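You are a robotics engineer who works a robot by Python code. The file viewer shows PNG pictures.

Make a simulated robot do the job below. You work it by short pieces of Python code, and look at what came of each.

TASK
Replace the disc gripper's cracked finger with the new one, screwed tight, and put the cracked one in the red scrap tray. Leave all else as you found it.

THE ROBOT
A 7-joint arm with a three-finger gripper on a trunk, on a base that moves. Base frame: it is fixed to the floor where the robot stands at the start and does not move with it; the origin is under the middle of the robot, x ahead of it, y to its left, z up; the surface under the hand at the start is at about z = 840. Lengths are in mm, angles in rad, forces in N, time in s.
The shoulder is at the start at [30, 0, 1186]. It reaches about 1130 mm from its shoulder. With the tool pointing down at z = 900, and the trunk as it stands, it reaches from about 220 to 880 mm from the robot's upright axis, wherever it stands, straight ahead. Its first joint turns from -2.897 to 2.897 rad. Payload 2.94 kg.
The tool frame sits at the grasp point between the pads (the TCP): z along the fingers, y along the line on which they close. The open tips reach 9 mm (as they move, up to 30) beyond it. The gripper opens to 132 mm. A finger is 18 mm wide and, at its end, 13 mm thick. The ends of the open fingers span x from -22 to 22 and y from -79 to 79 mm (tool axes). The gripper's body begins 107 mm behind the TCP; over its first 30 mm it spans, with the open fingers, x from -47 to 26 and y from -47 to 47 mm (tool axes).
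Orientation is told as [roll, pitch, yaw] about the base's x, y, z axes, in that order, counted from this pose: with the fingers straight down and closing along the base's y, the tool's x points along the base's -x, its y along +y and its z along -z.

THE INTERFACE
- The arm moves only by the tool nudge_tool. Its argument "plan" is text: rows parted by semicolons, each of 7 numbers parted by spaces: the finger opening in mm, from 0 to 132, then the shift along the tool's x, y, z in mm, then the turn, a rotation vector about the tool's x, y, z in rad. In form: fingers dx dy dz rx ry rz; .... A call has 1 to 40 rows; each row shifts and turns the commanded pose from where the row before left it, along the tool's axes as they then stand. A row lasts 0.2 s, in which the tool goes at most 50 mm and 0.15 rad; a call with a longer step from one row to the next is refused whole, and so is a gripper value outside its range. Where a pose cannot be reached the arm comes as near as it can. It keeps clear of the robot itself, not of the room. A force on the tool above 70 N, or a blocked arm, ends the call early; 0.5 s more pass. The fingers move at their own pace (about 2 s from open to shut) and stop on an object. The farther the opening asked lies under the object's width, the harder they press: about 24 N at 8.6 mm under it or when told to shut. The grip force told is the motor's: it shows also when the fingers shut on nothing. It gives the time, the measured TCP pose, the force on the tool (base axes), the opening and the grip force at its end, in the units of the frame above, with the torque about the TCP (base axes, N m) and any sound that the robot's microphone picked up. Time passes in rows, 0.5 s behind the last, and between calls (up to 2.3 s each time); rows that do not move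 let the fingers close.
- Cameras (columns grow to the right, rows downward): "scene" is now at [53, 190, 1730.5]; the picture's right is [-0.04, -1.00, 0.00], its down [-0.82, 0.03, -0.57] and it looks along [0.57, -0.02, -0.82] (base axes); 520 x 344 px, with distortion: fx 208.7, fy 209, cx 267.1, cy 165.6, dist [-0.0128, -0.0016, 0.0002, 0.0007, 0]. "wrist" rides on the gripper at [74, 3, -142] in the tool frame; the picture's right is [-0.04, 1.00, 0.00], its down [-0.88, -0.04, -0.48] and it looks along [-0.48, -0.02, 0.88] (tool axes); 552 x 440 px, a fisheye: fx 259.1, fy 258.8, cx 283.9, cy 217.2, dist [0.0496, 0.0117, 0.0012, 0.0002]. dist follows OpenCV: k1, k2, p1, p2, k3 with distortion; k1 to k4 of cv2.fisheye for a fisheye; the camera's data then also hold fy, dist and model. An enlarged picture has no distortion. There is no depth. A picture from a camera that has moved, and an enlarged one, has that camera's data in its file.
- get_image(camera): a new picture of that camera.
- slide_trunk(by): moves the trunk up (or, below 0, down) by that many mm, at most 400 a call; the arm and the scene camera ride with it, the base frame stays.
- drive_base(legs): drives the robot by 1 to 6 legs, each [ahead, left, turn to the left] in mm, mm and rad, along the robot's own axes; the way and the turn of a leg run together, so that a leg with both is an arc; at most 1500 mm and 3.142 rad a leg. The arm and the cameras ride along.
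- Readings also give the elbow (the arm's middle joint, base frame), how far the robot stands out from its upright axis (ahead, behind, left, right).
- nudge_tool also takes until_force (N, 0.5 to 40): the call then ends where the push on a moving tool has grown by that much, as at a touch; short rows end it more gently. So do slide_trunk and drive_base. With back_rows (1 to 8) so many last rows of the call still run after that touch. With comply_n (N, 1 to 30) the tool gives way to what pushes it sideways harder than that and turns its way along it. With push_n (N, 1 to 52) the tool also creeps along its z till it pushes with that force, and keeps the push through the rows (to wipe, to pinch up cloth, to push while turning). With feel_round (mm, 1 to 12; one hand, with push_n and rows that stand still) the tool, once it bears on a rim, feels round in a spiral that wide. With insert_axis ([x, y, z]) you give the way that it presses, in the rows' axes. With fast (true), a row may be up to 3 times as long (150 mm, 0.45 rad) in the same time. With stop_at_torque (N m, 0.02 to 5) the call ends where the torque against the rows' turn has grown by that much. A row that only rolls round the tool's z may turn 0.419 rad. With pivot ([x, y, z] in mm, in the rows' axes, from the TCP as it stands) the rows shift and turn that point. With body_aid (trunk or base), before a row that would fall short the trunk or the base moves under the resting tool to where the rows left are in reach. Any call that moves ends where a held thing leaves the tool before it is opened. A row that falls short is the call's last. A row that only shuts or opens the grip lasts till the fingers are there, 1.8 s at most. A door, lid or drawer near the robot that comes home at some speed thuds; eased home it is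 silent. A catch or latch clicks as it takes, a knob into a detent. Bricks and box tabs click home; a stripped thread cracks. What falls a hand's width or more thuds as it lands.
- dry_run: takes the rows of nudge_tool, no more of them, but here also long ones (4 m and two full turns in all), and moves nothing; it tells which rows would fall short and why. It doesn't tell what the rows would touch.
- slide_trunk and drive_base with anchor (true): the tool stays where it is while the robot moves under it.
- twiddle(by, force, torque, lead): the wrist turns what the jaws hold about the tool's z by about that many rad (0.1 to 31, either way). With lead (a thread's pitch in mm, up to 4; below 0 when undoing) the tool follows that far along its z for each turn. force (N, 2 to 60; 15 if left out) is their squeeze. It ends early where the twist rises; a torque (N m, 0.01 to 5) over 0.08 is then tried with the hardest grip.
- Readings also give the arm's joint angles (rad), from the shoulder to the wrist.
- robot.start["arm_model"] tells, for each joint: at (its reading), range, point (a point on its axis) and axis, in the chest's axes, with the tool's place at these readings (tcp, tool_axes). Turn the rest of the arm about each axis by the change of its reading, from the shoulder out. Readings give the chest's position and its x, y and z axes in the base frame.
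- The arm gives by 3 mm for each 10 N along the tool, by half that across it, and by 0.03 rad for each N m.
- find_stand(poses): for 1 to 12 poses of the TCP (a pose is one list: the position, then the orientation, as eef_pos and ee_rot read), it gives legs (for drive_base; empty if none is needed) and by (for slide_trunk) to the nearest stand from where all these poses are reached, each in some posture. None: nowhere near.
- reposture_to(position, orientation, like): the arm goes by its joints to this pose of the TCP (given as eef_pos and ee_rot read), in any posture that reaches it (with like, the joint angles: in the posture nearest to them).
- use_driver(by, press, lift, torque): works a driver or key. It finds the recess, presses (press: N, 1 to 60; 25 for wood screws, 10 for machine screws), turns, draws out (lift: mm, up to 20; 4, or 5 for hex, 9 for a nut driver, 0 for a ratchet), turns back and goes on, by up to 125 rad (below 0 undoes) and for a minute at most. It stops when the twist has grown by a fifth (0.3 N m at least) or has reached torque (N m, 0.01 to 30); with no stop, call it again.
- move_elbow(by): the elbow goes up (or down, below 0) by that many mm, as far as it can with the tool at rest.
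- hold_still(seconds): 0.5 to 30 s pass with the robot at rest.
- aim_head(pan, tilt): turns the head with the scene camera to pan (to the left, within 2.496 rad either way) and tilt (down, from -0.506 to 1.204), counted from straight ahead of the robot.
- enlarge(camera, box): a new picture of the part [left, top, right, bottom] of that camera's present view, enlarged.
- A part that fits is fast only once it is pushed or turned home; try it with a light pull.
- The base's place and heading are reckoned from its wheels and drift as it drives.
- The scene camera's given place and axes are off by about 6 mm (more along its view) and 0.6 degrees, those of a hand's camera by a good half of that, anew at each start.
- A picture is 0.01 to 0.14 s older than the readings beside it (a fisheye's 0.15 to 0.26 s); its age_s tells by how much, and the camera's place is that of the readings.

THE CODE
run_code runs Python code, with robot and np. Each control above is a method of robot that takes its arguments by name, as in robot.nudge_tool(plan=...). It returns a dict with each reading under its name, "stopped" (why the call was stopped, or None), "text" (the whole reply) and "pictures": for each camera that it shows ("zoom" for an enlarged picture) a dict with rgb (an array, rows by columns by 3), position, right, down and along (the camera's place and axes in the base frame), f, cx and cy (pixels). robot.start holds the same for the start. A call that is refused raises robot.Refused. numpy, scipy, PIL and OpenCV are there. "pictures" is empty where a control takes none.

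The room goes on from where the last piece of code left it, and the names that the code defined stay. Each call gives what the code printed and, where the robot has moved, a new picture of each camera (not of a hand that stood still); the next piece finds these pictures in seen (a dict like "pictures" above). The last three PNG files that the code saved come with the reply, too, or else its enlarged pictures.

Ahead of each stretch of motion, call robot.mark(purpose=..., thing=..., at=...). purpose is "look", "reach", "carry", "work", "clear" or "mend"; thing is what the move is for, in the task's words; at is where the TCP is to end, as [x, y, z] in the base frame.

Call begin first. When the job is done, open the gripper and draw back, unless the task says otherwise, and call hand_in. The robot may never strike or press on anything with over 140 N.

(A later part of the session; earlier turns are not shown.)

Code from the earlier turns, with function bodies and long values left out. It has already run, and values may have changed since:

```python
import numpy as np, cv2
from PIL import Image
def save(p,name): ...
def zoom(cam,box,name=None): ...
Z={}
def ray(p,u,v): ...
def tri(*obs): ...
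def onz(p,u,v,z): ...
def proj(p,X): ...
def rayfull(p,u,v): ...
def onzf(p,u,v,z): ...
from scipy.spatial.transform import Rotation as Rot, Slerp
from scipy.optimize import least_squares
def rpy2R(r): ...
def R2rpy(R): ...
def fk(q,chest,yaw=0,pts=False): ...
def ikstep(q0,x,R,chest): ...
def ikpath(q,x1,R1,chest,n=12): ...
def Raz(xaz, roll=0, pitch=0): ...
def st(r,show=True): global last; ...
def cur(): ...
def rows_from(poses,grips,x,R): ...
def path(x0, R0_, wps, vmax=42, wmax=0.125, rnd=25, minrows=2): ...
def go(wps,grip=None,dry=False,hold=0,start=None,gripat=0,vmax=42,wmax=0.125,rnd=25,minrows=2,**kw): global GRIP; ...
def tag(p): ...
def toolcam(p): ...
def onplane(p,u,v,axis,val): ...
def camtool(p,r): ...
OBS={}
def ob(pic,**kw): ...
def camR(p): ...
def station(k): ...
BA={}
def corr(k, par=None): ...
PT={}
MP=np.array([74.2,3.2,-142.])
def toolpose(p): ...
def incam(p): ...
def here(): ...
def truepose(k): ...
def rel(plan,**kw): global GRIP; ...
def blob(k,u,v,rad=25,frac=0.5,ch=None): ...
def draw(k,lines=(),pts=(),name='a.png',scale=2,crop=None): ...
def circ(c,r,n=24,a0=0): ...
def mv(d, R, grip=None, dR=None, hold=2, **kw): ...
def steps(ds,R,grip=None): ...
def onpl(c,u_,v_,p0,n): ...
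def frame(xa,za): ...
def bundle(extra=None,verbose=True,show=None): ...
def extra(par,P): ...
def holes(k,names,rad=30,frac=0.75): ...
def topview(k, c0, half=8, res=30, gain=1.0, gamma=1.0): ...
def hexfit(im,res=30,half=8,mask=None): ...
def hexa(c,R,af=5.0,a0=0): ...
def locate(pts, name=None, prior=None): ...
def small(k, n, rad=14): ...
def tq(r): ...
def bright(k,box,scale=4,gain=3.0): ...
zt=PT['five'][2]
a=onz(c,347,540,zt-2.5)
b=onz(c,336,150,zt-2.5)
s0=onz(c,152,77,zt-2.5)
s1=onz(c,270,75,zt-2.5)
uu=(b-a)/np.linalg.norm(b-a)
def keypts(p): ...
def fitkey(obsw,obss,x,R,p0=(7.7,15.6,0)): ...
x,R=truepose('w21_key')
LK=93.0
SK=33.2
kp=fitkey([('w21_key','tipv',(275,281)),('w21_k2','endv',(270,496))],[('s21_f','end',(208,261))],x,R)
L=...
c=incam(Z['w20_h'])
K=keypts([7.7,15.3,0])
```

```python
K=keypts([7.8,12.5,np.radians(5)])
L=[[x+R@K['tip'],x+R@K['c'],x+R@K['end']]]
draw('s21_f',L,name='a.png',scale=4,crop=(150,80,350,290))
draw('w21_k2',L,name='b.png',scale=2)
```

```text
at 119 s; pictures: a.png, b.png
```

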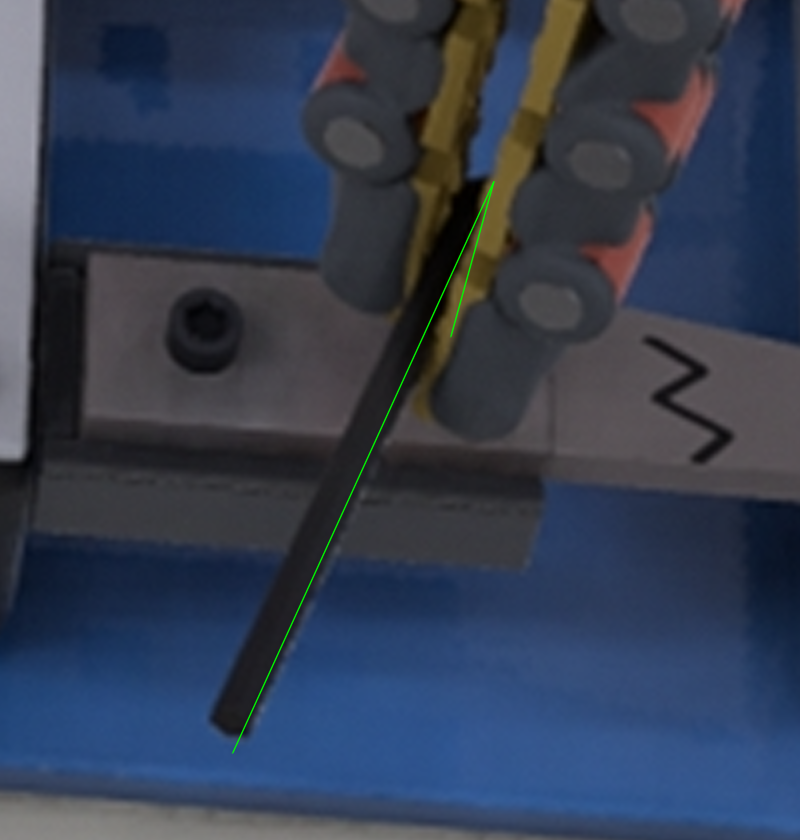

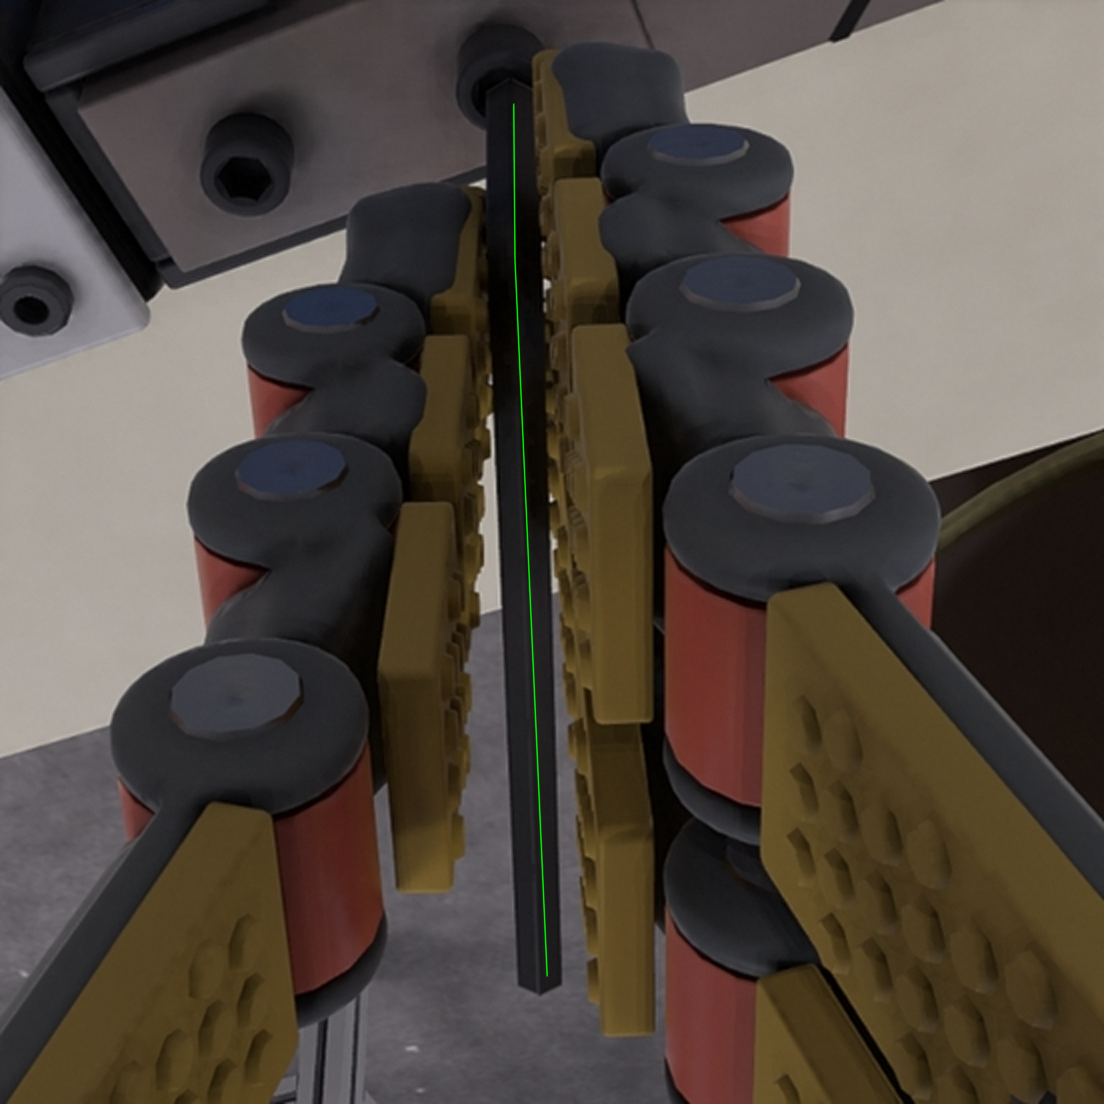

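```python
kp=np.array([7.8,13,np.radians(3.5)])
def Rkey(az):
    # tool orientation that makes the key's short arm vertical, tool x at azimuth az
    return Raz(az)@Rot.from_rotvec([0,-kp[2],0]).as_matrix()
def azof(R): return np.degrees(np.arctan2(R[1,0],R[0,0]))
tip2=keypts(kp)['tip'];print(tip2,Rkey(0)@keypts(kp)['sz'])
def ease(n,a=2.5):
    w=np.minimum(np.minimum(np.arange(1,n+1),np.arange(n,0,-1))/a,1);return np.cumsum(w)/w.sum()
def windback(x,R,tipgoal,az1,daz,lift=4.5,n=None,hold=2):
    t0=x+R@tip2;az0=azof(R);tilt=Rot.from_matrix(R@Rkey(az0).T).as_rotvec()
    P=[(x+[0,0,lift*.45],R),(x+[0,0,lift],R)]
    n=n or int(abs(np.radians(daz))/0.33)+3
    for s in ease(n):
        Rs=Rot.from_rotvec(tilt*max(0,1-2.5*s)).as_matrix()@Rkey(az0+daz*s);t=t0+[0,0,lift]+(tipgoal-t0-[0,0,lift])*s
        P.append((t-Rs@tip2,Rs))
    P+=[P[-1]]*hold
    return st(robot.nudge_tool(plan=rows_from(P,[0]*len(P),x,R),fast=True))
print(azof(R))
Atop=PT['A']+[0,0,2.6]
az0=azof(R)%360
robot.mark(purpose='work',thing="first screw of the cracked finger",at=list(Atop+[0,0,4]-Rkey(35)@tip2))
r=windback(x,R,Atop+[0,0,4],35,35-az0)
Z['w22_key']=zoom('wrist',[235,125,335,225],'a.png')
Z['w22_h']=zoom('wrist',[280,30,500,290],'b.png')
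Z['s22_f']=zoom('scene',[268,170,328,210],'c.png')
```

```text
[ 9.827  0.    46.138] [-0.  0. -1.]
-26.898098393224284
t 123.3 stopped None pos [625.0, 185.4, 971.4] rot [-0.004, -0.062, -2.534] F [0.4, -0.2, -0.6] M [0.01, -0.02, 0.0] w 4.7 gf 22.4 q [-0.084, 0.077, 0.646, 1.787, -0.042, 0.682, 2.649]
at 123 s; pictures: scene, wrist, a.png, b.png, c.png
```

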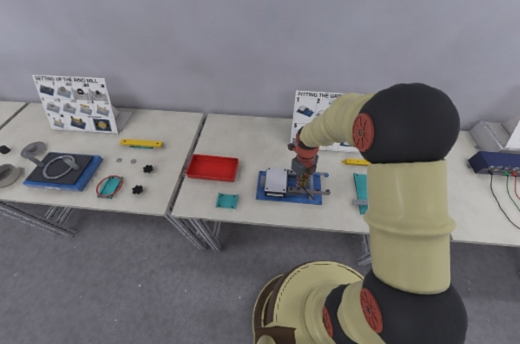

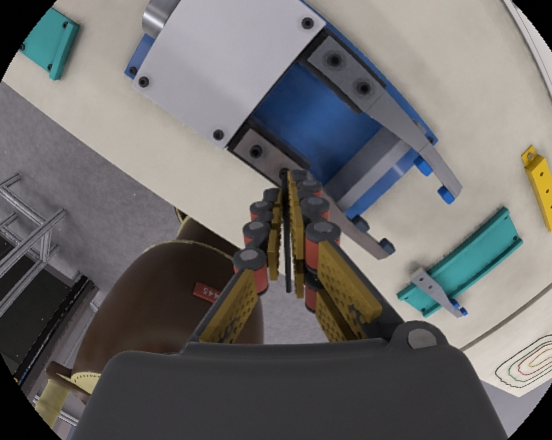

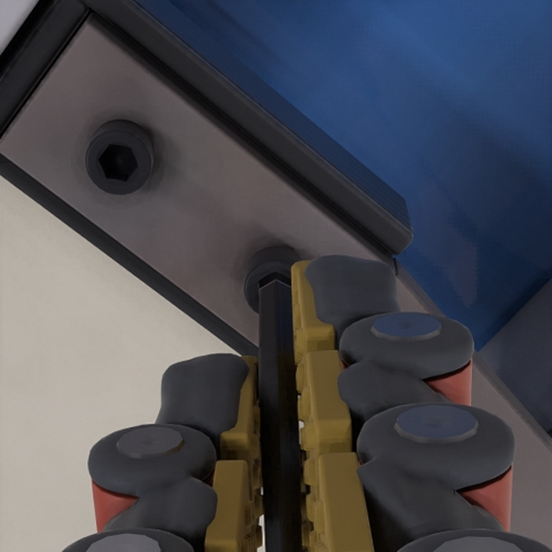

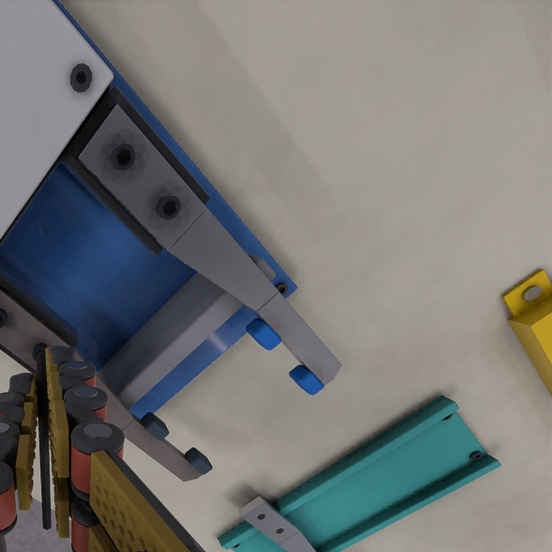

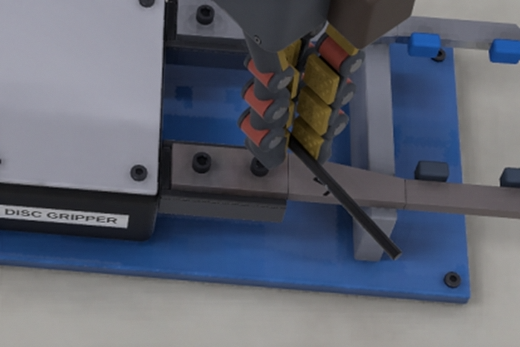

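```python
def fishproj(p,X):
    d=(np.array(X,float)-p['position'])@camR(p);r=np.hypot(d[0],d[1]);th=np.arctan2(r,d[2]);k=p['dist']
    td=th*(1+k[0]*th**2+k[1]*th**4+k[2]*th**6+k[3]*th**8)
    return np.array([p['cx']+p['f']*td*d[0]/r,p['cy']+p['fy']*td*d[1]/r]),th
def zoomat(X,half=30,name=None,full=None):
    full=full or robot.get_image(camera='wrist')['pictures']['wrist']
    uv,th=fishproj(corr(dict(full,cam='w')),X)
    if th>1.0 or not(12<uv[0]<540 and 12<uv[1]<428): return None
    u0=int(np.clip(uv[0]-half,0,552-2*half));v0=int(np.clip(uv[1]-half,0,440-2*half))
    return zoom('wrist',[u0,v0,u0+2*half,v0+2*half],name)
def findsock(k,n,search=4.5,res=16):
    half=search+5;im=topview(k,PT[n],half=half,res=res).astype(np.float32).mean(2);im=np.log(im+4)
    g=(np.arange(-int(4.5*res),int(4.5*res)+1))/res;rr=np.hypot(*np.meshgrid(g,g))
    if n[0] in 'ABCD': inner,ring=rr<2.75,(rr>2.75)&(rr<4.2)
    elif n[0]=='y' or n[0]=='n': inner,ring=rr<3.4,(rr>3.4)&(rr<4.5)
    else: inner,ring=rr<1.85,(rr>1.85)&(rr<3.2)
    T=(ring/ring.sum()-inner/inner.sum()).astype(np.float32);m=inner|ring
    S=cv2.filter2D(im,-1,T)
    M=(m/m.sum()).astype(np.float32);V=np.sqrt(np.maximum(cv2.filter2D(im*im,-1,M)-cv2.filter2D(im,-1,M)**2,1e-4))
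    S=S/V/2*np.clip(S/0.15,0,1)
    b=int(5*res);Sc=S[b:-b,b:-b];i,j=np.unravel_index(np.argmax(Sc),Sc.shape)
    X=PT[n]+[half-(i+b+.5)/res,half-(j+b+.5)/res,0]
    return proj(corr(k),X),float(Sc[i,j]),X
NS=[22]
def autoloc(names=('B','C','D','h1','h2','h3','h4'),minq=0.6,verbose=True):
    NS[0]+=1;s='w%d'%NS[0];full=robot.get_image(camera='wrist')['pictures']['wrist'];pts={};info=[]
    for n in names:
        p=zoomat(PT[n],full=full)
        if p is None: continue
        k=s+'_'+n;Z[k]=p;uv,q,X=findsock(k,n);info.append((n,round(q,2),tuple((X-PT[n])[:2].round(1))))
        if q>minq: pts[k]={n:tuple(uv)}
    if verbose: print([(a,b,float(c[0]),float(c[1])) for a,b,c in info])
    def res(e):
        par=dict(BA);par[s]=e;out=[e/[1.5,1.5,1.5,.002,.002,.002]]
        for k,d in pts.items():
            c=corr(k,par)
            for n,uv in d.items(): out.append((proj(c,PT[n])-uv)/c['f']*((PT[n]-c['position'])@c['along'])/0.15)
        return np.concatenate(out)
    o=least_squares(res,np.zeros(6),x_scale=[1,1,1,.002,.002,.002],loss='cauchy',f_scale=2);BA[s]=o.x
    if verbose: print('loc',s,o.x[:3],o.x[3:]*1e3,'res mm',(np.linalg.norm(o.fun[6:].reshape(-1,2),axis=1)*.15).round(2))
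    Z[s+'_key']=zoom('wrist',[250,140,320,210]);AUTO[s]=pts
    return (*truepose(s+'_key'),s+'_key')
AUTO={}
x,R,k=autoloc()
print(x,azof(R),'Atop-tip in tool',R.T@(Atop-x)-tip2)
def headview(k,top,x,R,name='a.png',gain=3.5):
    t=x+R@tip2;c=corr(k);im=np.clip(cv2.resize(Z[k]['rgb'].astype(np.float32),None,fx=3,fy=3,interpolation=cv2.INTER_CUBIC)*gain,0,255).astype(np.uint8)
    f=lambda X:tuple(int(round(16*((a+.5)*3-.5))) for a in proj(c,X))
    for L in [circ(top,5),circ(top-[0,0,6],5),hexa(t-0.5*R[:,2],R)]:
        for a,b in zip(L[:-1],L[1:]): cv2.line(im,f(a),f(b),(0,255,0),1,cv2.LINE_AA,4)
    u,v=(proj(c,top)*3).astype(int);im=im[max(0,v-300):v+250,max(0,u-280):u+280];Image.fromarray(im).save(name);return im
headview(k,Atop,x,R)
Image.fromarray(topview(k,Atop,gain=4)).save('b.png')
locate({'s22_f':dict(B=(201.5,159.5),h1=(139,172),D=(204.5,13),p1=(452,279))})
K=keypts(kp);draw('s22_f',[[x+R@K['tip'],x+R@K['c'],x+R@K['end']]],name='c.png',scale=4,crop=(220,100,420,280))
```

```text
[('B', 0.85, 0.5, 0.4), ('C', 0.85, 0.2, -1.3), ('D', 0.86, 0.7, -1.2), ('h1', 0.94, 0.4, 0.6), ('h2', 0.94, 1.3, 0.9), ('h3', 0.97, 0.8, -0.7)]
loc w23 [-0.606  0.464 -1.428] [ 0.143  0.272 12.097] res mm [0.47 0.17 0.27 0.13 0.05 0.32]
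[622.986 183.733 969.337] 35.50759784096519 Atop-tip in tool [-0.969 -0.259  5.786]
locate s22 [-0.116 -0.066  0.241] [-0.008 -0.046 -0.377] max px 0.3
at 123 s; pictures: a.png, b.png, c.png
```

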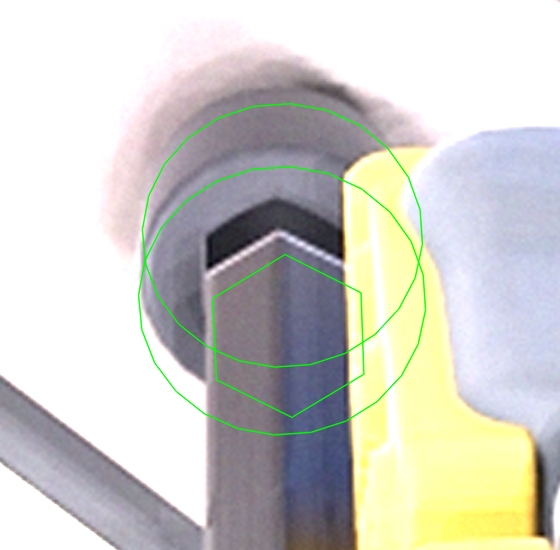

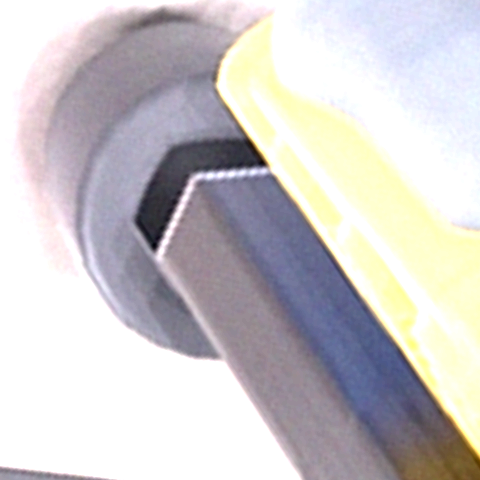

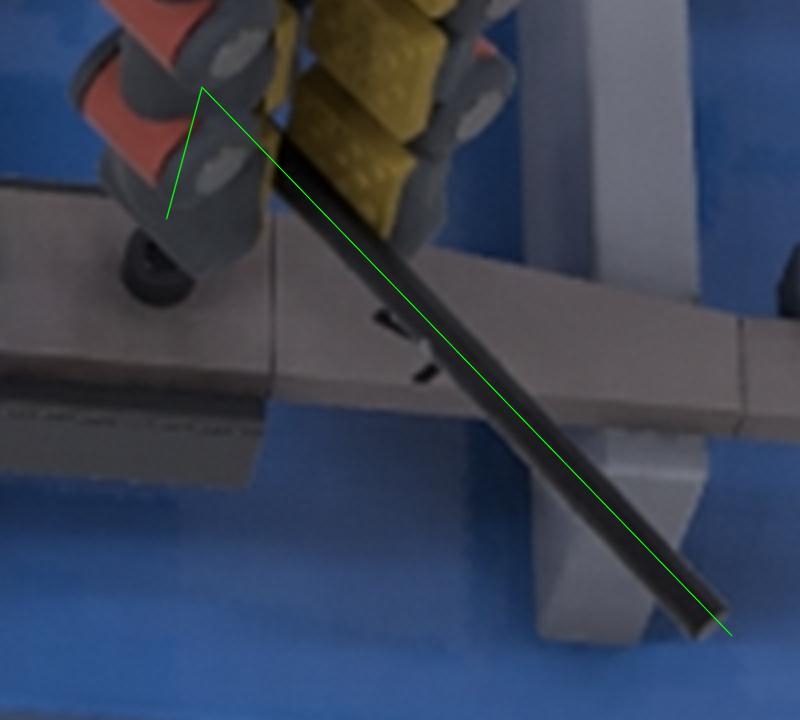

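```python
for k_,d in AUTO['w23'].items(): ob(k_,**d)
# replace hand-picked points of the fixture by detected ones
for (k_,n),uv in list(OBS.items()):
    if k_[0]=='w' and n in ('B','C','D','h1','h2','h3','h4') and not k_.startswith('w23'):
        uv2,q,X=findsock(k_,n,search=2.5)
        if q>0.6 and np.linalg.norm(uv2-uv)<4: OBS[(k_,n)]=tuple(uv2)
SP=np.array([1.2,1.2,1.2,.003,.003,.008])
import inspect
def bundle(extra=None,verbose=True,show=None):
    names=sorted({n for _,n in OBS});names=[n for n in names if sum(1 for k,m in OBS if m==n)>=2]
    sts=sorted({station(k) for k,_ in OBS});pics=sorted({k for k,_ in OBS})
    X0=[PT[n] if n in PT else tri(*[(Z[k],*OBS[(k,m)]) for k,m in OBS if m==n])[0] for n in names]
    byp={k:[(names.index(n),uv) for (kk,n),uv in OBS.items() if kk==k and n in names] for k in pics}
    byp={k:(np.array([a for a,_ in v]),np.array([b for _,b in v],float)) for k,v in byp.items() if v}
    def un(v):
        par={'mw':v[:6],'ms':v[6:12],'odo':v[12:15]}
        for i,s in enumerate(sts): par[s]=v[15+6*i:21+6*i]
        A=v[15+6*len(sts):].reshape(-1,3);return par,dict(zip(names,A)),A
    def res(v,det=False):
        par,P,A=un(v);out=[];D=[]
        for k,(ii,uv) in byp.items():
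            c=corr(k,par);d=(A[ii]-c['position'])@camR(c);e=(d[:,:2]/d[:,2:]*c['f']+[c['cx'],c['cy']]-uv)/max(1,c['f']/1500 if k[0]=='w' else 1);out.append(e.ravel())
            if det: D+=[(round(float(np.linalg.norm(a)),1),k,names[i]) for a,i in zip(e,ii)]
        if det: return D
        out+=[par['mw']/[2.5,2.5,3,.005,.005,.005],par['ms']/[5,5,8,.009,.009,.009],par['odo']/[4,4,.008]]
        for s in sts:
            if s[0]=='w':
                Rt=TR[s];e=par[s];w=Rt.T@e[3:];out.append(np.r_[e[:3]-np.cross(w[2]*Rt[:,2],Rt@MP),w]/SP)
            else: out.append(par[s]/[.7,.7,.7,.0015,.0015,.0015])
        for grp in (['ks1','ks2','ks3','ks4','t1','t2','t3','t4'],['y1','y2','y3','y4'],['p1','p2','p3','p4'],['h1','h2','h3','h4'],['A','B','C','D'],['n1','n2']):
            zz=np.array([P[n][2] for n in grp if n in P]);out.append((zz-zz.mean())/.15)
        if extra: out.append(extra(par,P))
        return np.concatenate(out)
    TR={station(k):toolpose(Z[k])[1] for k in pics if k[0]=='w'}
    v0=np.r_[BA['mw'],BA['ms'],BA['odo'],np.ravel([BA.get(s,np.zeros(6)) for s in sts]),np.ravel(X0)]
    s=least_squares(res,v0,loss='soft_l1',f_scale=2,x_scale='jac',max_nfev=20);par,P,_=un(s.x);BA.clear();BA.update(par);PT.update(P)
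    sd=np.sqrt(np.diag(np.linalg.inv(s.jac.T@s.jac)))
    print('worst',sorted(res(s.x,True))[::-1][:5],'mw',par['mw'][:3],par['mw'][3:]*1e3,'sd',sd[:3],sd[3:6]*1e3)
    if verbose:
        for k in par: print(k,par[k][:3],par[k][3:]*1000)
    for n in (names if verbose else show or []): print(n,P[n].round(2))
bundle(extra)
```

```text
worst [(1.6, 'w1_yel', 't4'), (1.5, 'w1_key', 'ks3'), (1.5, 's2_yel2', 't3'), (1.5, 's1_key', 'five'), (1.5, 's1_fix', 'h2')] mw [-0.722 -1.228 -4.045] [ 6.037 -2.306 -4.09 ] sd [0.358 0.547 0.665] [1.791 1.659 2.066]
mw [-0.722 -1.228 -4.045] [ 6.037 -2.306 -4.09 ]
ms [ 0.15   2.552 -2.576] [  8.277  -0.913 -11.614]
odo [1.498 0.908 0.   ] []
s [-0.13   0.108  0.244] [ 0.556 -0.209  0.115]
s1 [ 0.139  0.112 -0.058] [ 0.616 -0.217  0.957]
s11 [ 0.01  -0.05   0.019] [-0.213 -0.11  -0.101]
s14 [-0.02  -0.061 -0.126] [-0.217  0.338  0.263]
s15 [-0.05  -0.051 -0.026] [-0.102  0.24  -0.27 ]
s2 [ 0.     0.072 -0.144] [-0.306 -0.073  0.315]
s21 [-0.065  0.001  0.034] [ 0.097  0.12  -0.471]
s22 [-0.027 -0.03   0.048] [-0.006 -0.052 -0.529]
s7 [ 0.042 -0.045  0.017] [-0.289 -0.143  0.009]
s8 [ 0.051 -0.057 -0.018] [-0.261 -0.095 -0.019]
w [ 0.524 -0.3    0.579] [ 0.343 -0.982  0.872]
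w1 [ 2.688  2.813 -1.741] [-3.623  0.804  2.202]
w10 [0.084 0.216 0.224] [ 0.445 -0.396  0.017]
w11 [-0.266  1.151 -0.401] [ 0.979  0.984 -1.187]
w12 [ 0.118 -0.895  0.597] [-0.838  0.025 -0.831]
w14 [-0.227  2.534  0.476] [0.166 1.185 0.665]
w15 [ 0.661 -1.043  1.608] [-0.272 -3.232 -6.737]
w16 [-0.15  -0.177  1.209] [-0.142  0.297 -0.006]
w17 [-0.348  0.174  1.525] [0.192 0.844 1.21 ]
w2 [ 0.81   0.989 -2.011] [-0.183 -0.213  0.781]
w20 [ 0.507 -1.036 -0.965] [-1.374 -0.359 -0.7  ]
w21 [-0.347 -1.341 -0.934] [-0.948 -1.128  2.674]
w23 [-0.615  0.42  -0.549] [-0.197  0.363 10.299]
w3 [ 0.311 -0.352  0.031] [0.056 0.062 0.695]
w4 [-0.677 -0.089  0.294] [ 0.234  0.517 -0.615]
w6 [-0.551 -0.359  0.355] [0.116 0.727 2.915]
w7 [ 0.022 -0.214 -0.751] [ 3.049 -0.378 -0.255]
w8 [-1.093 -0.234  0.602] [ 1.418 -2.405 -1.467]
A [627.35 187.59 914.25]
B [630.78 217.36 914.2 ]
C [718.26 177.24 914.17]
D [721.64 206.89 914.13]
five [595.33 513.41 856.43]
h1 [626.5  249.9  911.09]
h2 [635.1  325.07 911.1 ]
h3 [733.2  237.57 911.12]
h4 [741.89 312.73 911.09]
ks1 [579.95 485.46 845.52]
ks2 [586.58 542.76 845.58]
ks3 [633.49 479.35 845.61]
ks4 [640.26 536.69 845.59]
kt7 [ 794.15 -235.96  885.45]
kt8 [ 807.01 -234.98  860.41]
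n1 [ 582.97 -112.69  859.94]
n2 [585.93 -82.81 859.98]
p1 [590.1   81.48 852.01]
p2 [622.97 368.87 852.01]
p4 [764.46 352.83 852.  ]
t1 [ 529.9  -174.9   845.54]
t2 [ 537.02 -111.57  845.55]
t3 [ 732.23 -198.01  845.59]
t4 [ 738.79 -134.49  845.56]
y1 [ 820.1  -115.85  856.01]
y2 [ 815.54 -155.49  855.99]
y3 [ 811.01 -195.13  855.96]
y4 [ 806.4  -234.81  855.93]
yb1 [822.78 -83.18 846.34]
yb2 [ 802.48 -266.33  845.45]
at 123 s; pictures: none, as the robot has not moved
```

```python
x,R=truepose('w23_key');x21,R21=truepose('w21_key')
def res(p):
    global LK
    LK=p[3];K=keypts(p[:3]);out=[(proj(incam(Z['w21_key']),K['tipv'])-(275.5,281))[1],(proj(incam(Z['w21_k2']),K['endv'])-(270,496))[1]]
    out+=list((proj(corr('s21_f'),x21+R21@K['end'])-(208,262))/1.5)+list((proj(corr('s22_f'),x+R@K['end'])-(397.5,256))/1.5)+[(p[3]-92.3)/.7,(p[1]-14)/2]
    return np.array(out)
o=least_squares(res,[7.8,13,.06,92],x_scale=[1,1,.01,1]);print(o.x,np.degrees(o.x[2]),o.fun)
kp=o.x[:3];LK=o.x[3];tip2=keypts(kp)['tip'];print(tip2)
def headview(k,top,x,R,name='a.png',gain=3.5):
    K=keypts(kp);t=x+R@K['tip'];Rk_=R@np.array([K['ax'],[0,1,0],K['sz']]).T;c=corr(k);im=np.clip(cv2.resize(Z[k]['rgb'].astype(np.float32),None,fx=3,fy=3,interpolation=cv2.INTER_CUBIC)*gain,0,255).astype(np.uint8)
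    f=lambda X:tuple(int(round(16*((a+.5)*3-.5))) for a in proj(c,X))
    for L in [circ(top,5),circ(top-[0,0,6],5),hexa(t-0.5*Rk_[:,2],Rk_)]:
        for a,b in zip(L[:-1],L[1:]): cv2.line(im,f(a),f(b),(0,255,0),1,cv2.LINE_AA,4)
    u,v=(proj(c,top)*3).astype(int);im=im[max(0,v-300):v+250,max(0,u-280):u+280]
    if name: Image.fromarray(im).save(name)
    return im
Atop=PT['A']+[0,0,1.2]
Image.fromarray(np.hstack([headview('w23_key',Atop,x,R,None),headview('w23_B',PT['B'],x,R,None)])).save('a.png')
print('Atop-tip',Atop-(x+R@tip2),azof(R))
Image.fromarray(topview('w23_key',Atop,gain=4)).save('b.png')
```

```text
[ 8.404 13.733  0.055 91.704] 3.1774379913815713 [-0.188 -0.001  1.006  0.578  1.526 -0.414 -0.851 -0.134]
[10.244  0.    46.882]
Atop-tip [-1.449 -0.578 -7.37 ] 35.403816011015216
at 123 s; pictures: a.png, b.png
```

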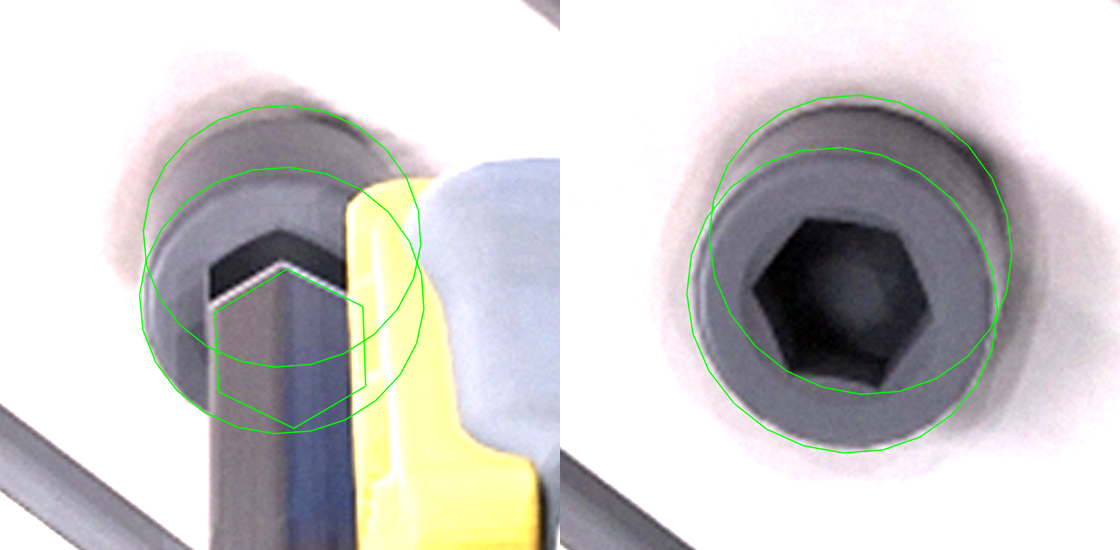

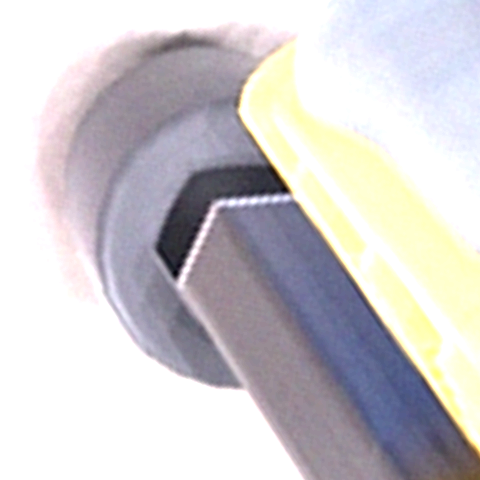

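```python
tip2=np.array([10.4,-0.2,46.9])
def seat(x,R,top,depth=5.5,f=4):
    d=top-(x+R@tip2);h=-d[2]
    ds=[[d[0]*.6,d[1]*.6,-max(h-2,0)*.5],[d[0]*.4,d[1]*.4,-max(h-2,0)*.5],[0,0,-0.7]]+[[0,0,-(min(h,2)-.7+depth)/6]]*6
    z0=np.array(last['eef_pos']);r=rel(steps(ds,R,0),until_force=f);print('went',np.array(last['eef_pos'])-z0,'wanted',d+[0,0,-4.5]);return r
r=seat(x,R,Atop)
x,R,k=autoloc();print('tip',x+R@tip2,'vs',Atop);headview(k,Atop,x,R);
```

```text
t 125.9 stopped stopped in row 9: the force on the tool changed by as much as was asked; the commanded pose now lies on the row's line, as far along as the tool got pos [622.4, 183.6, 958.6] rot [-0.003, -0.061, -2.53] F [-1.0, -0.1, 1.4] M [0.01, 0.0, -0.02] w 4.7 gf 22.2 q [-0.082, 0.089, 0.66, 1.787, -0.044, 0.656, 2.648]
went [ -2.6  -1.8 -12.8] wanted [ -1.459  -0.83  -11.842]
[('B', 0.83, 1.0, 0.2), ('C', 0.86, 1.0, 0.3), ('D', 0.85, 0.9, 0.3), ('h1', 0.94, 0.9, 0.1), ('h2', 0.93, 0.7, 0.1), ('h3', 0.96, 0.8, 0.3)]
loc w24 [-0.808 -0.216  0.121] [-0.175  0.288 -1.884] res mm [0.04 0.05 0.04 0.03 0.06 0.05]
tip [627.036 187.506 911.279] vs [627.355 187.588 915.452]
at 126 s; pictures: scene, wrist, a.png
```

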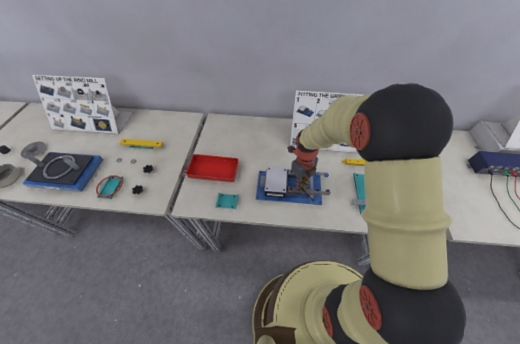

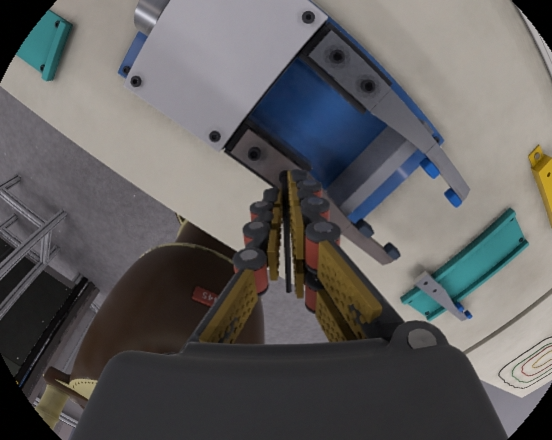

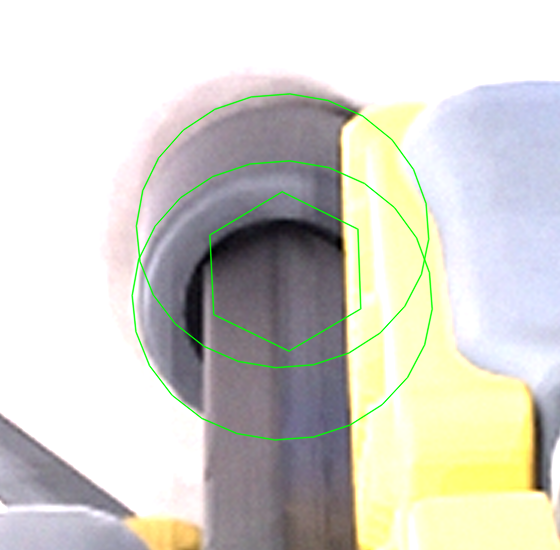

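```python
def stroke(x,R,daz,centre=None,rate=0.25,hold=1,dz0=0,**kw):
    t0=x+R@tip2;c0=t0 if centre is None else np.array([centre[0],centre[1],t0[2]])
    n=int(abs(np.radians(daz))/rate)+3;P=[]
    for s in ease(n):
        Rs=Rot.from_euler('z',daz*s,degrees=True).as_matrix()@R;t=t0+(c0-t0)*min(1,4*s)+[0,0,daz*s/360*1.0+dz0*min(1,4*s)]
        P.append((t-Rs@tip2,Rs))
    P+=[P[-1]]*hold
    if rate>0.149: kw['fast']=True
    r=st(robot.nudge_tool(plan=rows_from(P,[0]*len(P),x,R),**kw));print('  Mtip,F',*tq(r));return r
r=stroke(x,R,300,PT['A'])
x,R,k=autoloc();Atop=PT['A']+[0,0,2.05];print('tip',x+R@tip2,'vs',Atop,azof(R));headview(k,Atop,x,R);
```

```text
t 130.9 stopped None pos [621.3, 193.5, 958.4] rot [0.002, -0.054, 2.698] F [0.8, -2.3, -0.5] M [-0.08, -0.05, -0.03] w 4.7 gf 22.8 q [-0.068, 0.08, 0.663, 1.792, 0.045, 0.649, -2.669]
  Mtip,F [ 0.027 -0.016 -0.016] [ 0.8 -2.3 -0.5]
[('B', 0.87, 0.0, -1.0), ('C', 0.86, 2.0, 4.3), ('D', 0.88, 0.3, 4.5), ('h1', 0.95, -1.8, -1.5), ('h2', 0.36, -1.9, -4.5), ('h3', 0.72, -1.6, 4.5), ('h4', 0.67, 4.5, 0.4)]
loc w25 [ 0.631  0.569 -0.98 ] [-0.175  0.49  -2.017] res mm [1.13 5.22 4.49 1.54 4.25 6.55]
tip [629.024 187.824 910.92 ] vs [627.355 187.588 916.302] -25.434873409786842
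at 131 s; pictures: scene, wrist, a.png
```

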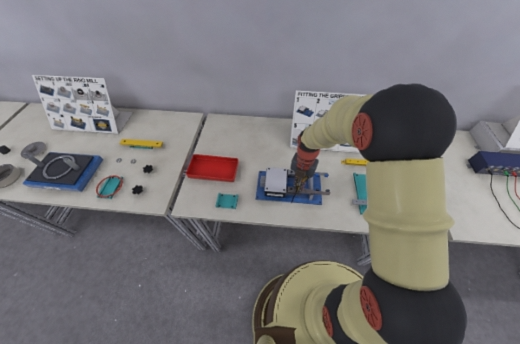

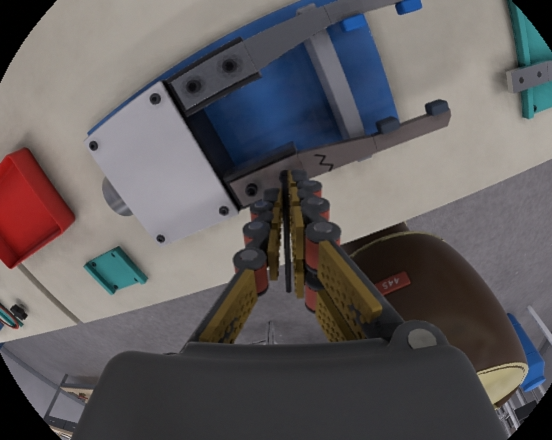

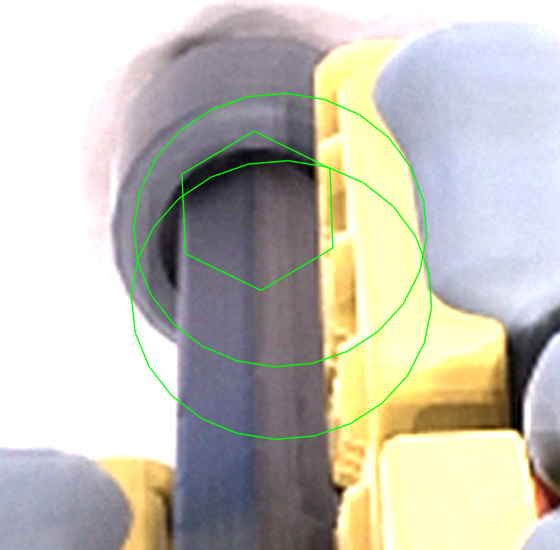

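```python
x,R,k=autoloc();print('tip',x+R@tip2,'vs',Atop,azof(R));headview(k,Atop,x,R);
```

```text
[('B', 0.87, 0.0, -1.0), ('C', 0.86, 2.0, 4.3), ('D', 0.88, 0.3, 4.5), ('h1', 0.95, -1.8, -1.5), ('h2', 0.36, -1.9, -4.5), ('h3', 0.72, -1.5, 4.5), ('h4', 0.67, 4.5, 0.4)]
loc w26 [ 0.594  0.605 -1.067] [-0.18   0.499 -2.012] res mm [1.12 5.24 4.5  1.55 4.24 6.46]
tip [628.984 187.859 910.834] vs [627.355 187.588 916.302] -25.43459502329196
at 131 s; pictures: a.png
```

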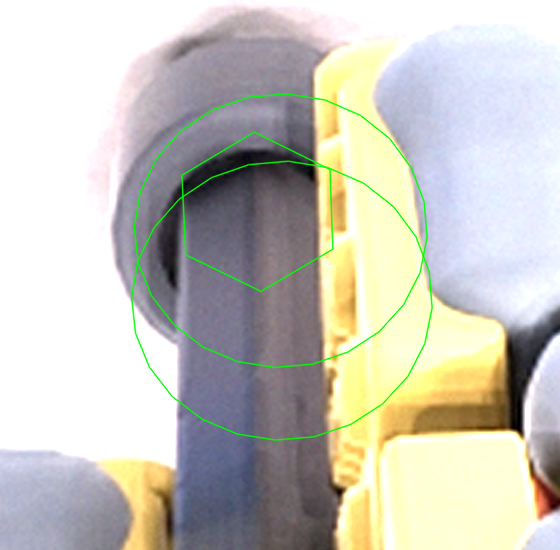

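```python
r=st(robot.hold_still(seconds=0.5));print(tq(r))
x,R,k=autoloc();print('tip',x+R@tip2,'vs',Atop,azof(R));headview(k,Atop,x,R);
```

```text
t 131.4 stopped None pos [621.3, 193.4, 958.4] rot [-0.002, -0.056, 2.694] F [1.0, -1.6, 0.4] M [-0.13, -0.03, -0.01] w 4.7 gf 23.1 q [-0.066, 0.08, 0.663, 1.792, 0.049, 0.649, -2.669]
(array([-0.053,  0.02 , -0.002]), array([ 1. , -1.6,  0.4]))
[('B', 0.88, 1.6, -0.1), ('C', 0.86, 1.3, -0.3), ('D', 0.88, 1.5, -0.3), ('h1', 0.95, 1.5, -0.0), ('h2', 0.91, 1.8, 0.1), ('h3', 0.99, 1.6, -0.2), ('h4', 0.98, 1.8, 0.0)]
loc w27 [-1.126  0.489 -0.079] [-1.237  1.241  2.47 ] res mm [0.1  0.12 0.07 0.03 0.06 0.04 0.1 ]
tip [626.953 188.183 912.181] vs [627.355 187.588 916.302] -25.427956679678147
at 131 s; pictures: scene, wrist, a.png
```

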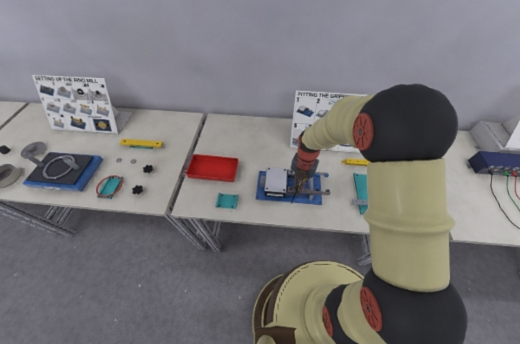

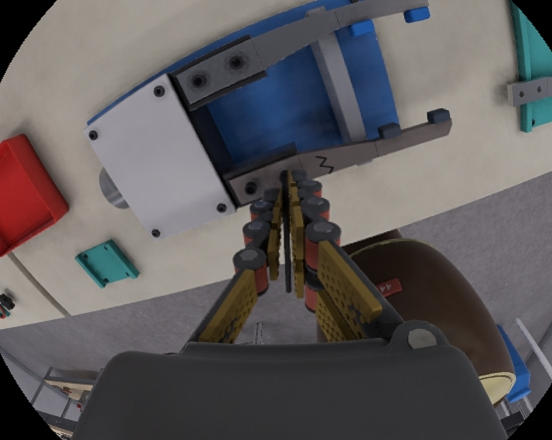

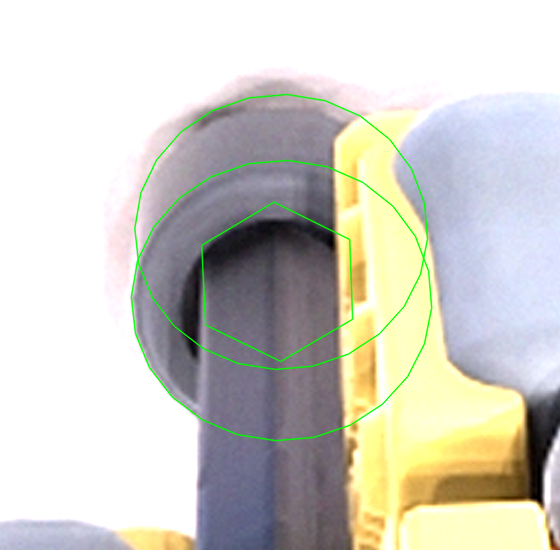

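```python
def wind(x,R,top,daz,lift=7,above=2.8,hold=3):
    t0=x+R@tip2;P=[(x+[0,0,lift*.4],R),(x+[0,0,lift*.85],R)]
    goal=top+[0,0,above];n=int(abs(np.radians(daz))/0.36)+3;az0=azof(R);tilt=Rot.from_matrix(R@Rkey(az0).T).as_rotvec()
    for s in ease(n):
        Rs=Rot.from_rotvec(tilt*(1-s)).as_matrix()@Rkey(az0+daz*s);t=t0+[0,0,lift]+(goal-t0-[0,0,lift])*s
        P.append((t-Rs@tip2,Rs))
    P+=[P[-1]]*hold
    return st(robot.nudge_tool(plan=rows_from(P,[0]*len(P),x,R),fast=True),show=False)
def seat(x,R,top,depth=5.6,f=4):
    d=top-(x+R@tip2);h=-d[2]
    ds=[[d[0]*.6,d[1]*.6,-max(h-2,0)*.5],[d[0]*.4,d[1]*.4,-max(h-2,0)*.5],[0,0,-0.7]]+[[0,0,-(min(h,2)-.7+depth)/5]]*5
    r=st(robot.nudge_tool(plan=steps(ds,R,0),until_force=f),show=False);print('  seat d',d,'stopped',bool(r['stopped']),'F',r['contact_force']);return r
IMS=[]
def cycle(name,top,names,daz=300):
    global x,R,k
    wind(x,R,top,-daz)
    x,R,k=autoloc(names,verbose=False);IMS.append(headview(k,top,x,R,None))
    seat(x,R,top)
    x,R,k=autoloc(names,verbose=False);t=x+R@tip2;print('  seated tip-screw',t-PT[name],'az',round(azof(R),1))
    if t[2]>top[2]-2.5: print('NOT IN');return None
    rise=t[2]-PT[name][2]+4.2
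    stroke(x,R,daz,PT[name],hold=3)
    x,R,k=autoloc(names,verbose=False);IMS.append(headview(k,top+[0,0,daz/360],x,R,None));print('  after',x+R@tip2-PT[name])
    return rise
NA=('B','C','D','h1','h2','h3','h4')
for i in range(2):
    rise=cycle('A',Atop,NA);print('rise at seat',rise)
    if rise is None: break
    Atop=PT['A']+[0,0,rise+0.83]
Image.fromarray(np.vstack([np.hstack([im[:500,:540] for im in IMS[j:j+2]]) for j in range(0,len(IMS)-1,2)])).save('a.png')
```

```text
seat d [-0.847  0.804 -3.376] stopped True F [-0.3, -1.0, -0.1]
  seated tip-screw [-0.084  0.91   1.828] az 35.0
NOT IN
rise at seat None
Traceback (most recent call last):
  File "code72", line 31, in <module>
    Image.fromarray(np.vstack([np.hstack([im[:500,:540] for im in IMS[j:j+2]]) for j in range(0,len(IMS)-1,2)])).save('a.png')
                    ~~~~~~~~~^^^^^^^^^^^^^^^^^^^^^^^^^^^^^^^^^^^^^^^^^^^^^^^^^^^^^^^^^^^^^^^^^^^^^^^^^^^^^^^^^^
ValueError: need at least one array to concatenate
at 137 s; pictures: scene, wrist, 234_zoom.png, 235_zoom.png, 236_zoom.png
```

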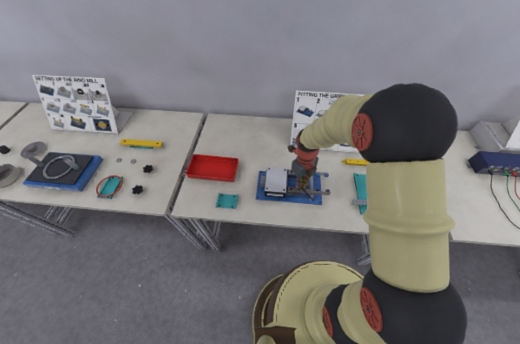

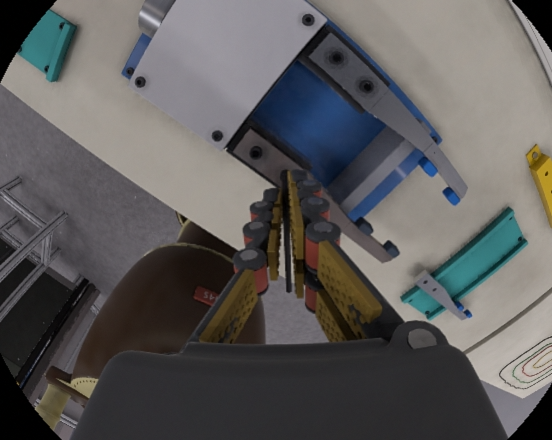

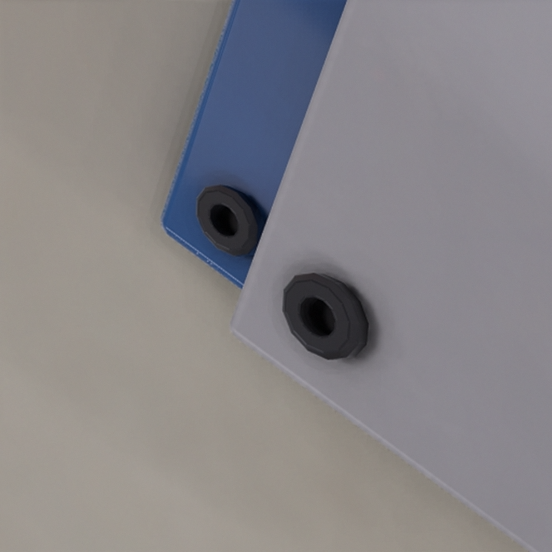

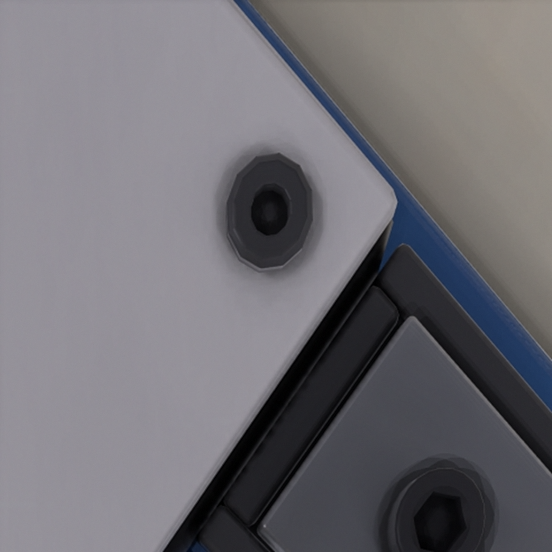

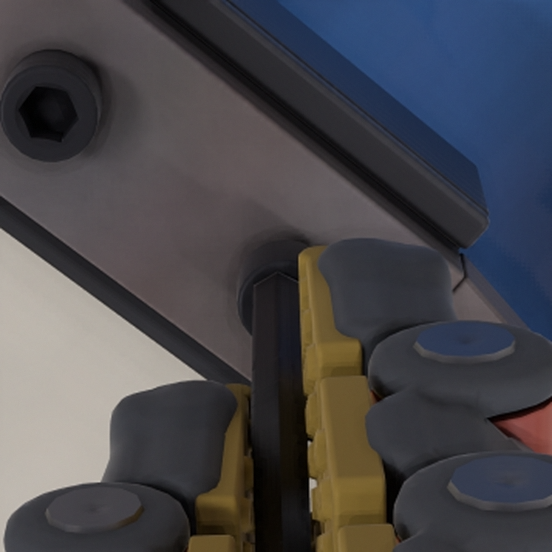

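```python
def seat2(name,top,names):
    global x,R,k
    for attempt in range(4):
        d=top-(x+R@tip2);h=-d[2]
        if attempt==0 and h>1:
            ds=[[d[0]*.6,d[1]*.6,-(h-1)*.5],[d[0]*.4,d[1]*.4,-(h-1)*.5]]+[[0,0,-1.3]]*5
        else:
            ds=[[d[0]*.6,d[1]*.6,0.3],[d[0]*.4,d[1]*.4,0]]+[[0,0,-(5.8+h)/5]]*5
        r=st(robot.nudge_tool(plan=steps(ds,R,0),until_force=4),show=False)
        x,R,k=autoloc(names,verbose=False);t=x+R@tip2;print('  seat: d',d,'stop',bool(r['stopped']),'F',r['contact_force'],'tip-screw',t-PT[name],'az',round(azof(R),1))
        if t[2]<top[2]-2.5: return t[2]-PT[name][2]+4.2
    return None
rise=seat2('A',Atop,NA);print(rise)
if rise is not None:
    stroke(x,R,300,PT['A'],hold=3);x,R,k=autoloc(NA,verbose=False);Atop=PT['A']+[0,0,rise+.83];print(x+R@tip2-PT['A']);headview(k,Atop,x,R)
```

```text
seat: d [ 0.084 -0.91   0.222] stop True F [-0.4, 0.9, -0.7] tip-screw [-0.645 -0.168 -2.177] az 34.9
2.023189230875073
t 144.7 stopped None pos [620.9, 192.9, 961.7] rot [-0.002, -0.06, 2.705] F [-3.6, -2.3, -0.4] M [-0.17, 0.16, -0.05] w 4.7 gf 22.6 q [-0.066, 0.082, 0.66, 1.791, 0.049, 0.658, -2.679]
  Mtip,F [-0.062 -0.014 -0.023] [-3.6 -2.3 -0.4]
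[-0.42   0.79  -0.241]
at 145 s; pictures: scene, wrist, a.png
```

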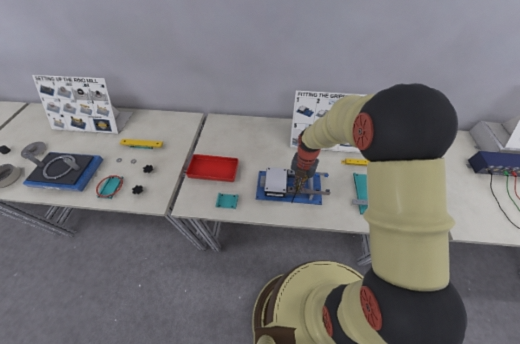

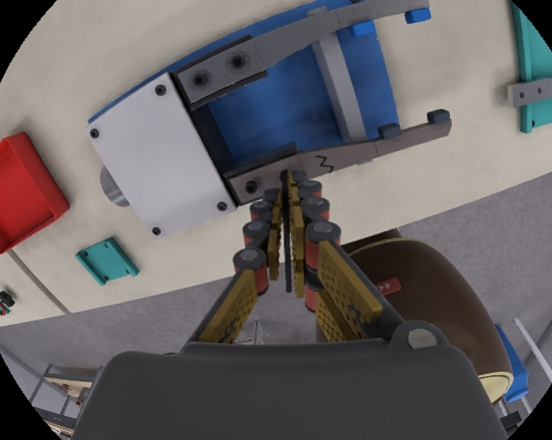

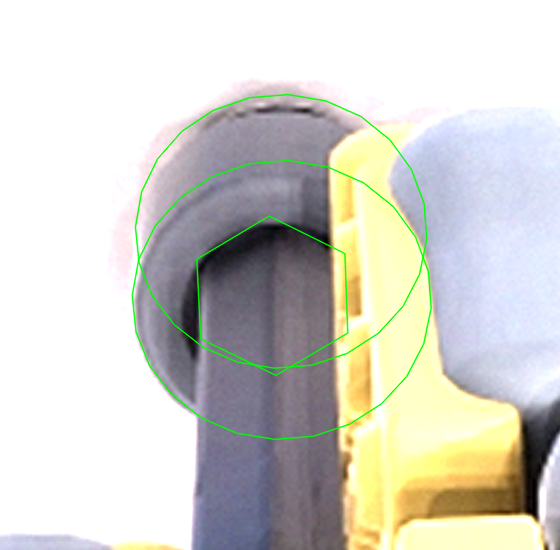

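```python
def cycle(name,top,names,daz=300,dostroke=True):
    global x,R,k
    wind(x,R,top,-daz,lift=6.5 if daz>0 else 7)
    x,R,k=autoloc(names,verbose=False);a=headview(k,top,x,R,None)
    rise=seat2(name,top,names);print('rise',rise)
    if rise is None or not dostroke: Image.fromarray(a).save('a.png');return rise
    stroke(x,R,daz,PT[name],hold=3,dz0=-0.3)
    x,R,k=autoloc(names,verbose=False);b=headview(k,PT[name]+[0,0,rise+daz/360],x,R,None);print('  after',x+R@tip2-PT[name])
    Image.fromarray(np.hstack([a[:480],b[:480]])).save('a.png')
    return rise
rise=cycle('A',Atop,NA)
```

```text
seat: d [-1.036  0.38  -2.829] stop True F [-0.9, 0.7, 1.8] tip-screw [-0.702 -0.181 -1.127] az 35.2
rise 3.073199991327397
t 156.7 stopped None pos [619.8, 192.3, 961.3] rot [-0.003, -0.05, 2.701] F [-1.2, 1.6, -0.9] M [0.1, 0.06, -0.01] w 4.7 gf 22.3 q [-0.066, 0.073, 0.663, 1.794, 0.045, 0.651, -2.672]
  Mtip,F [ 0.021 -0.004 -0.018] [-1.2  1.6 -0.9]
  after [-0.196  0.24   0.655]
at 157 s; pictures: scene, wrist, a.png
```

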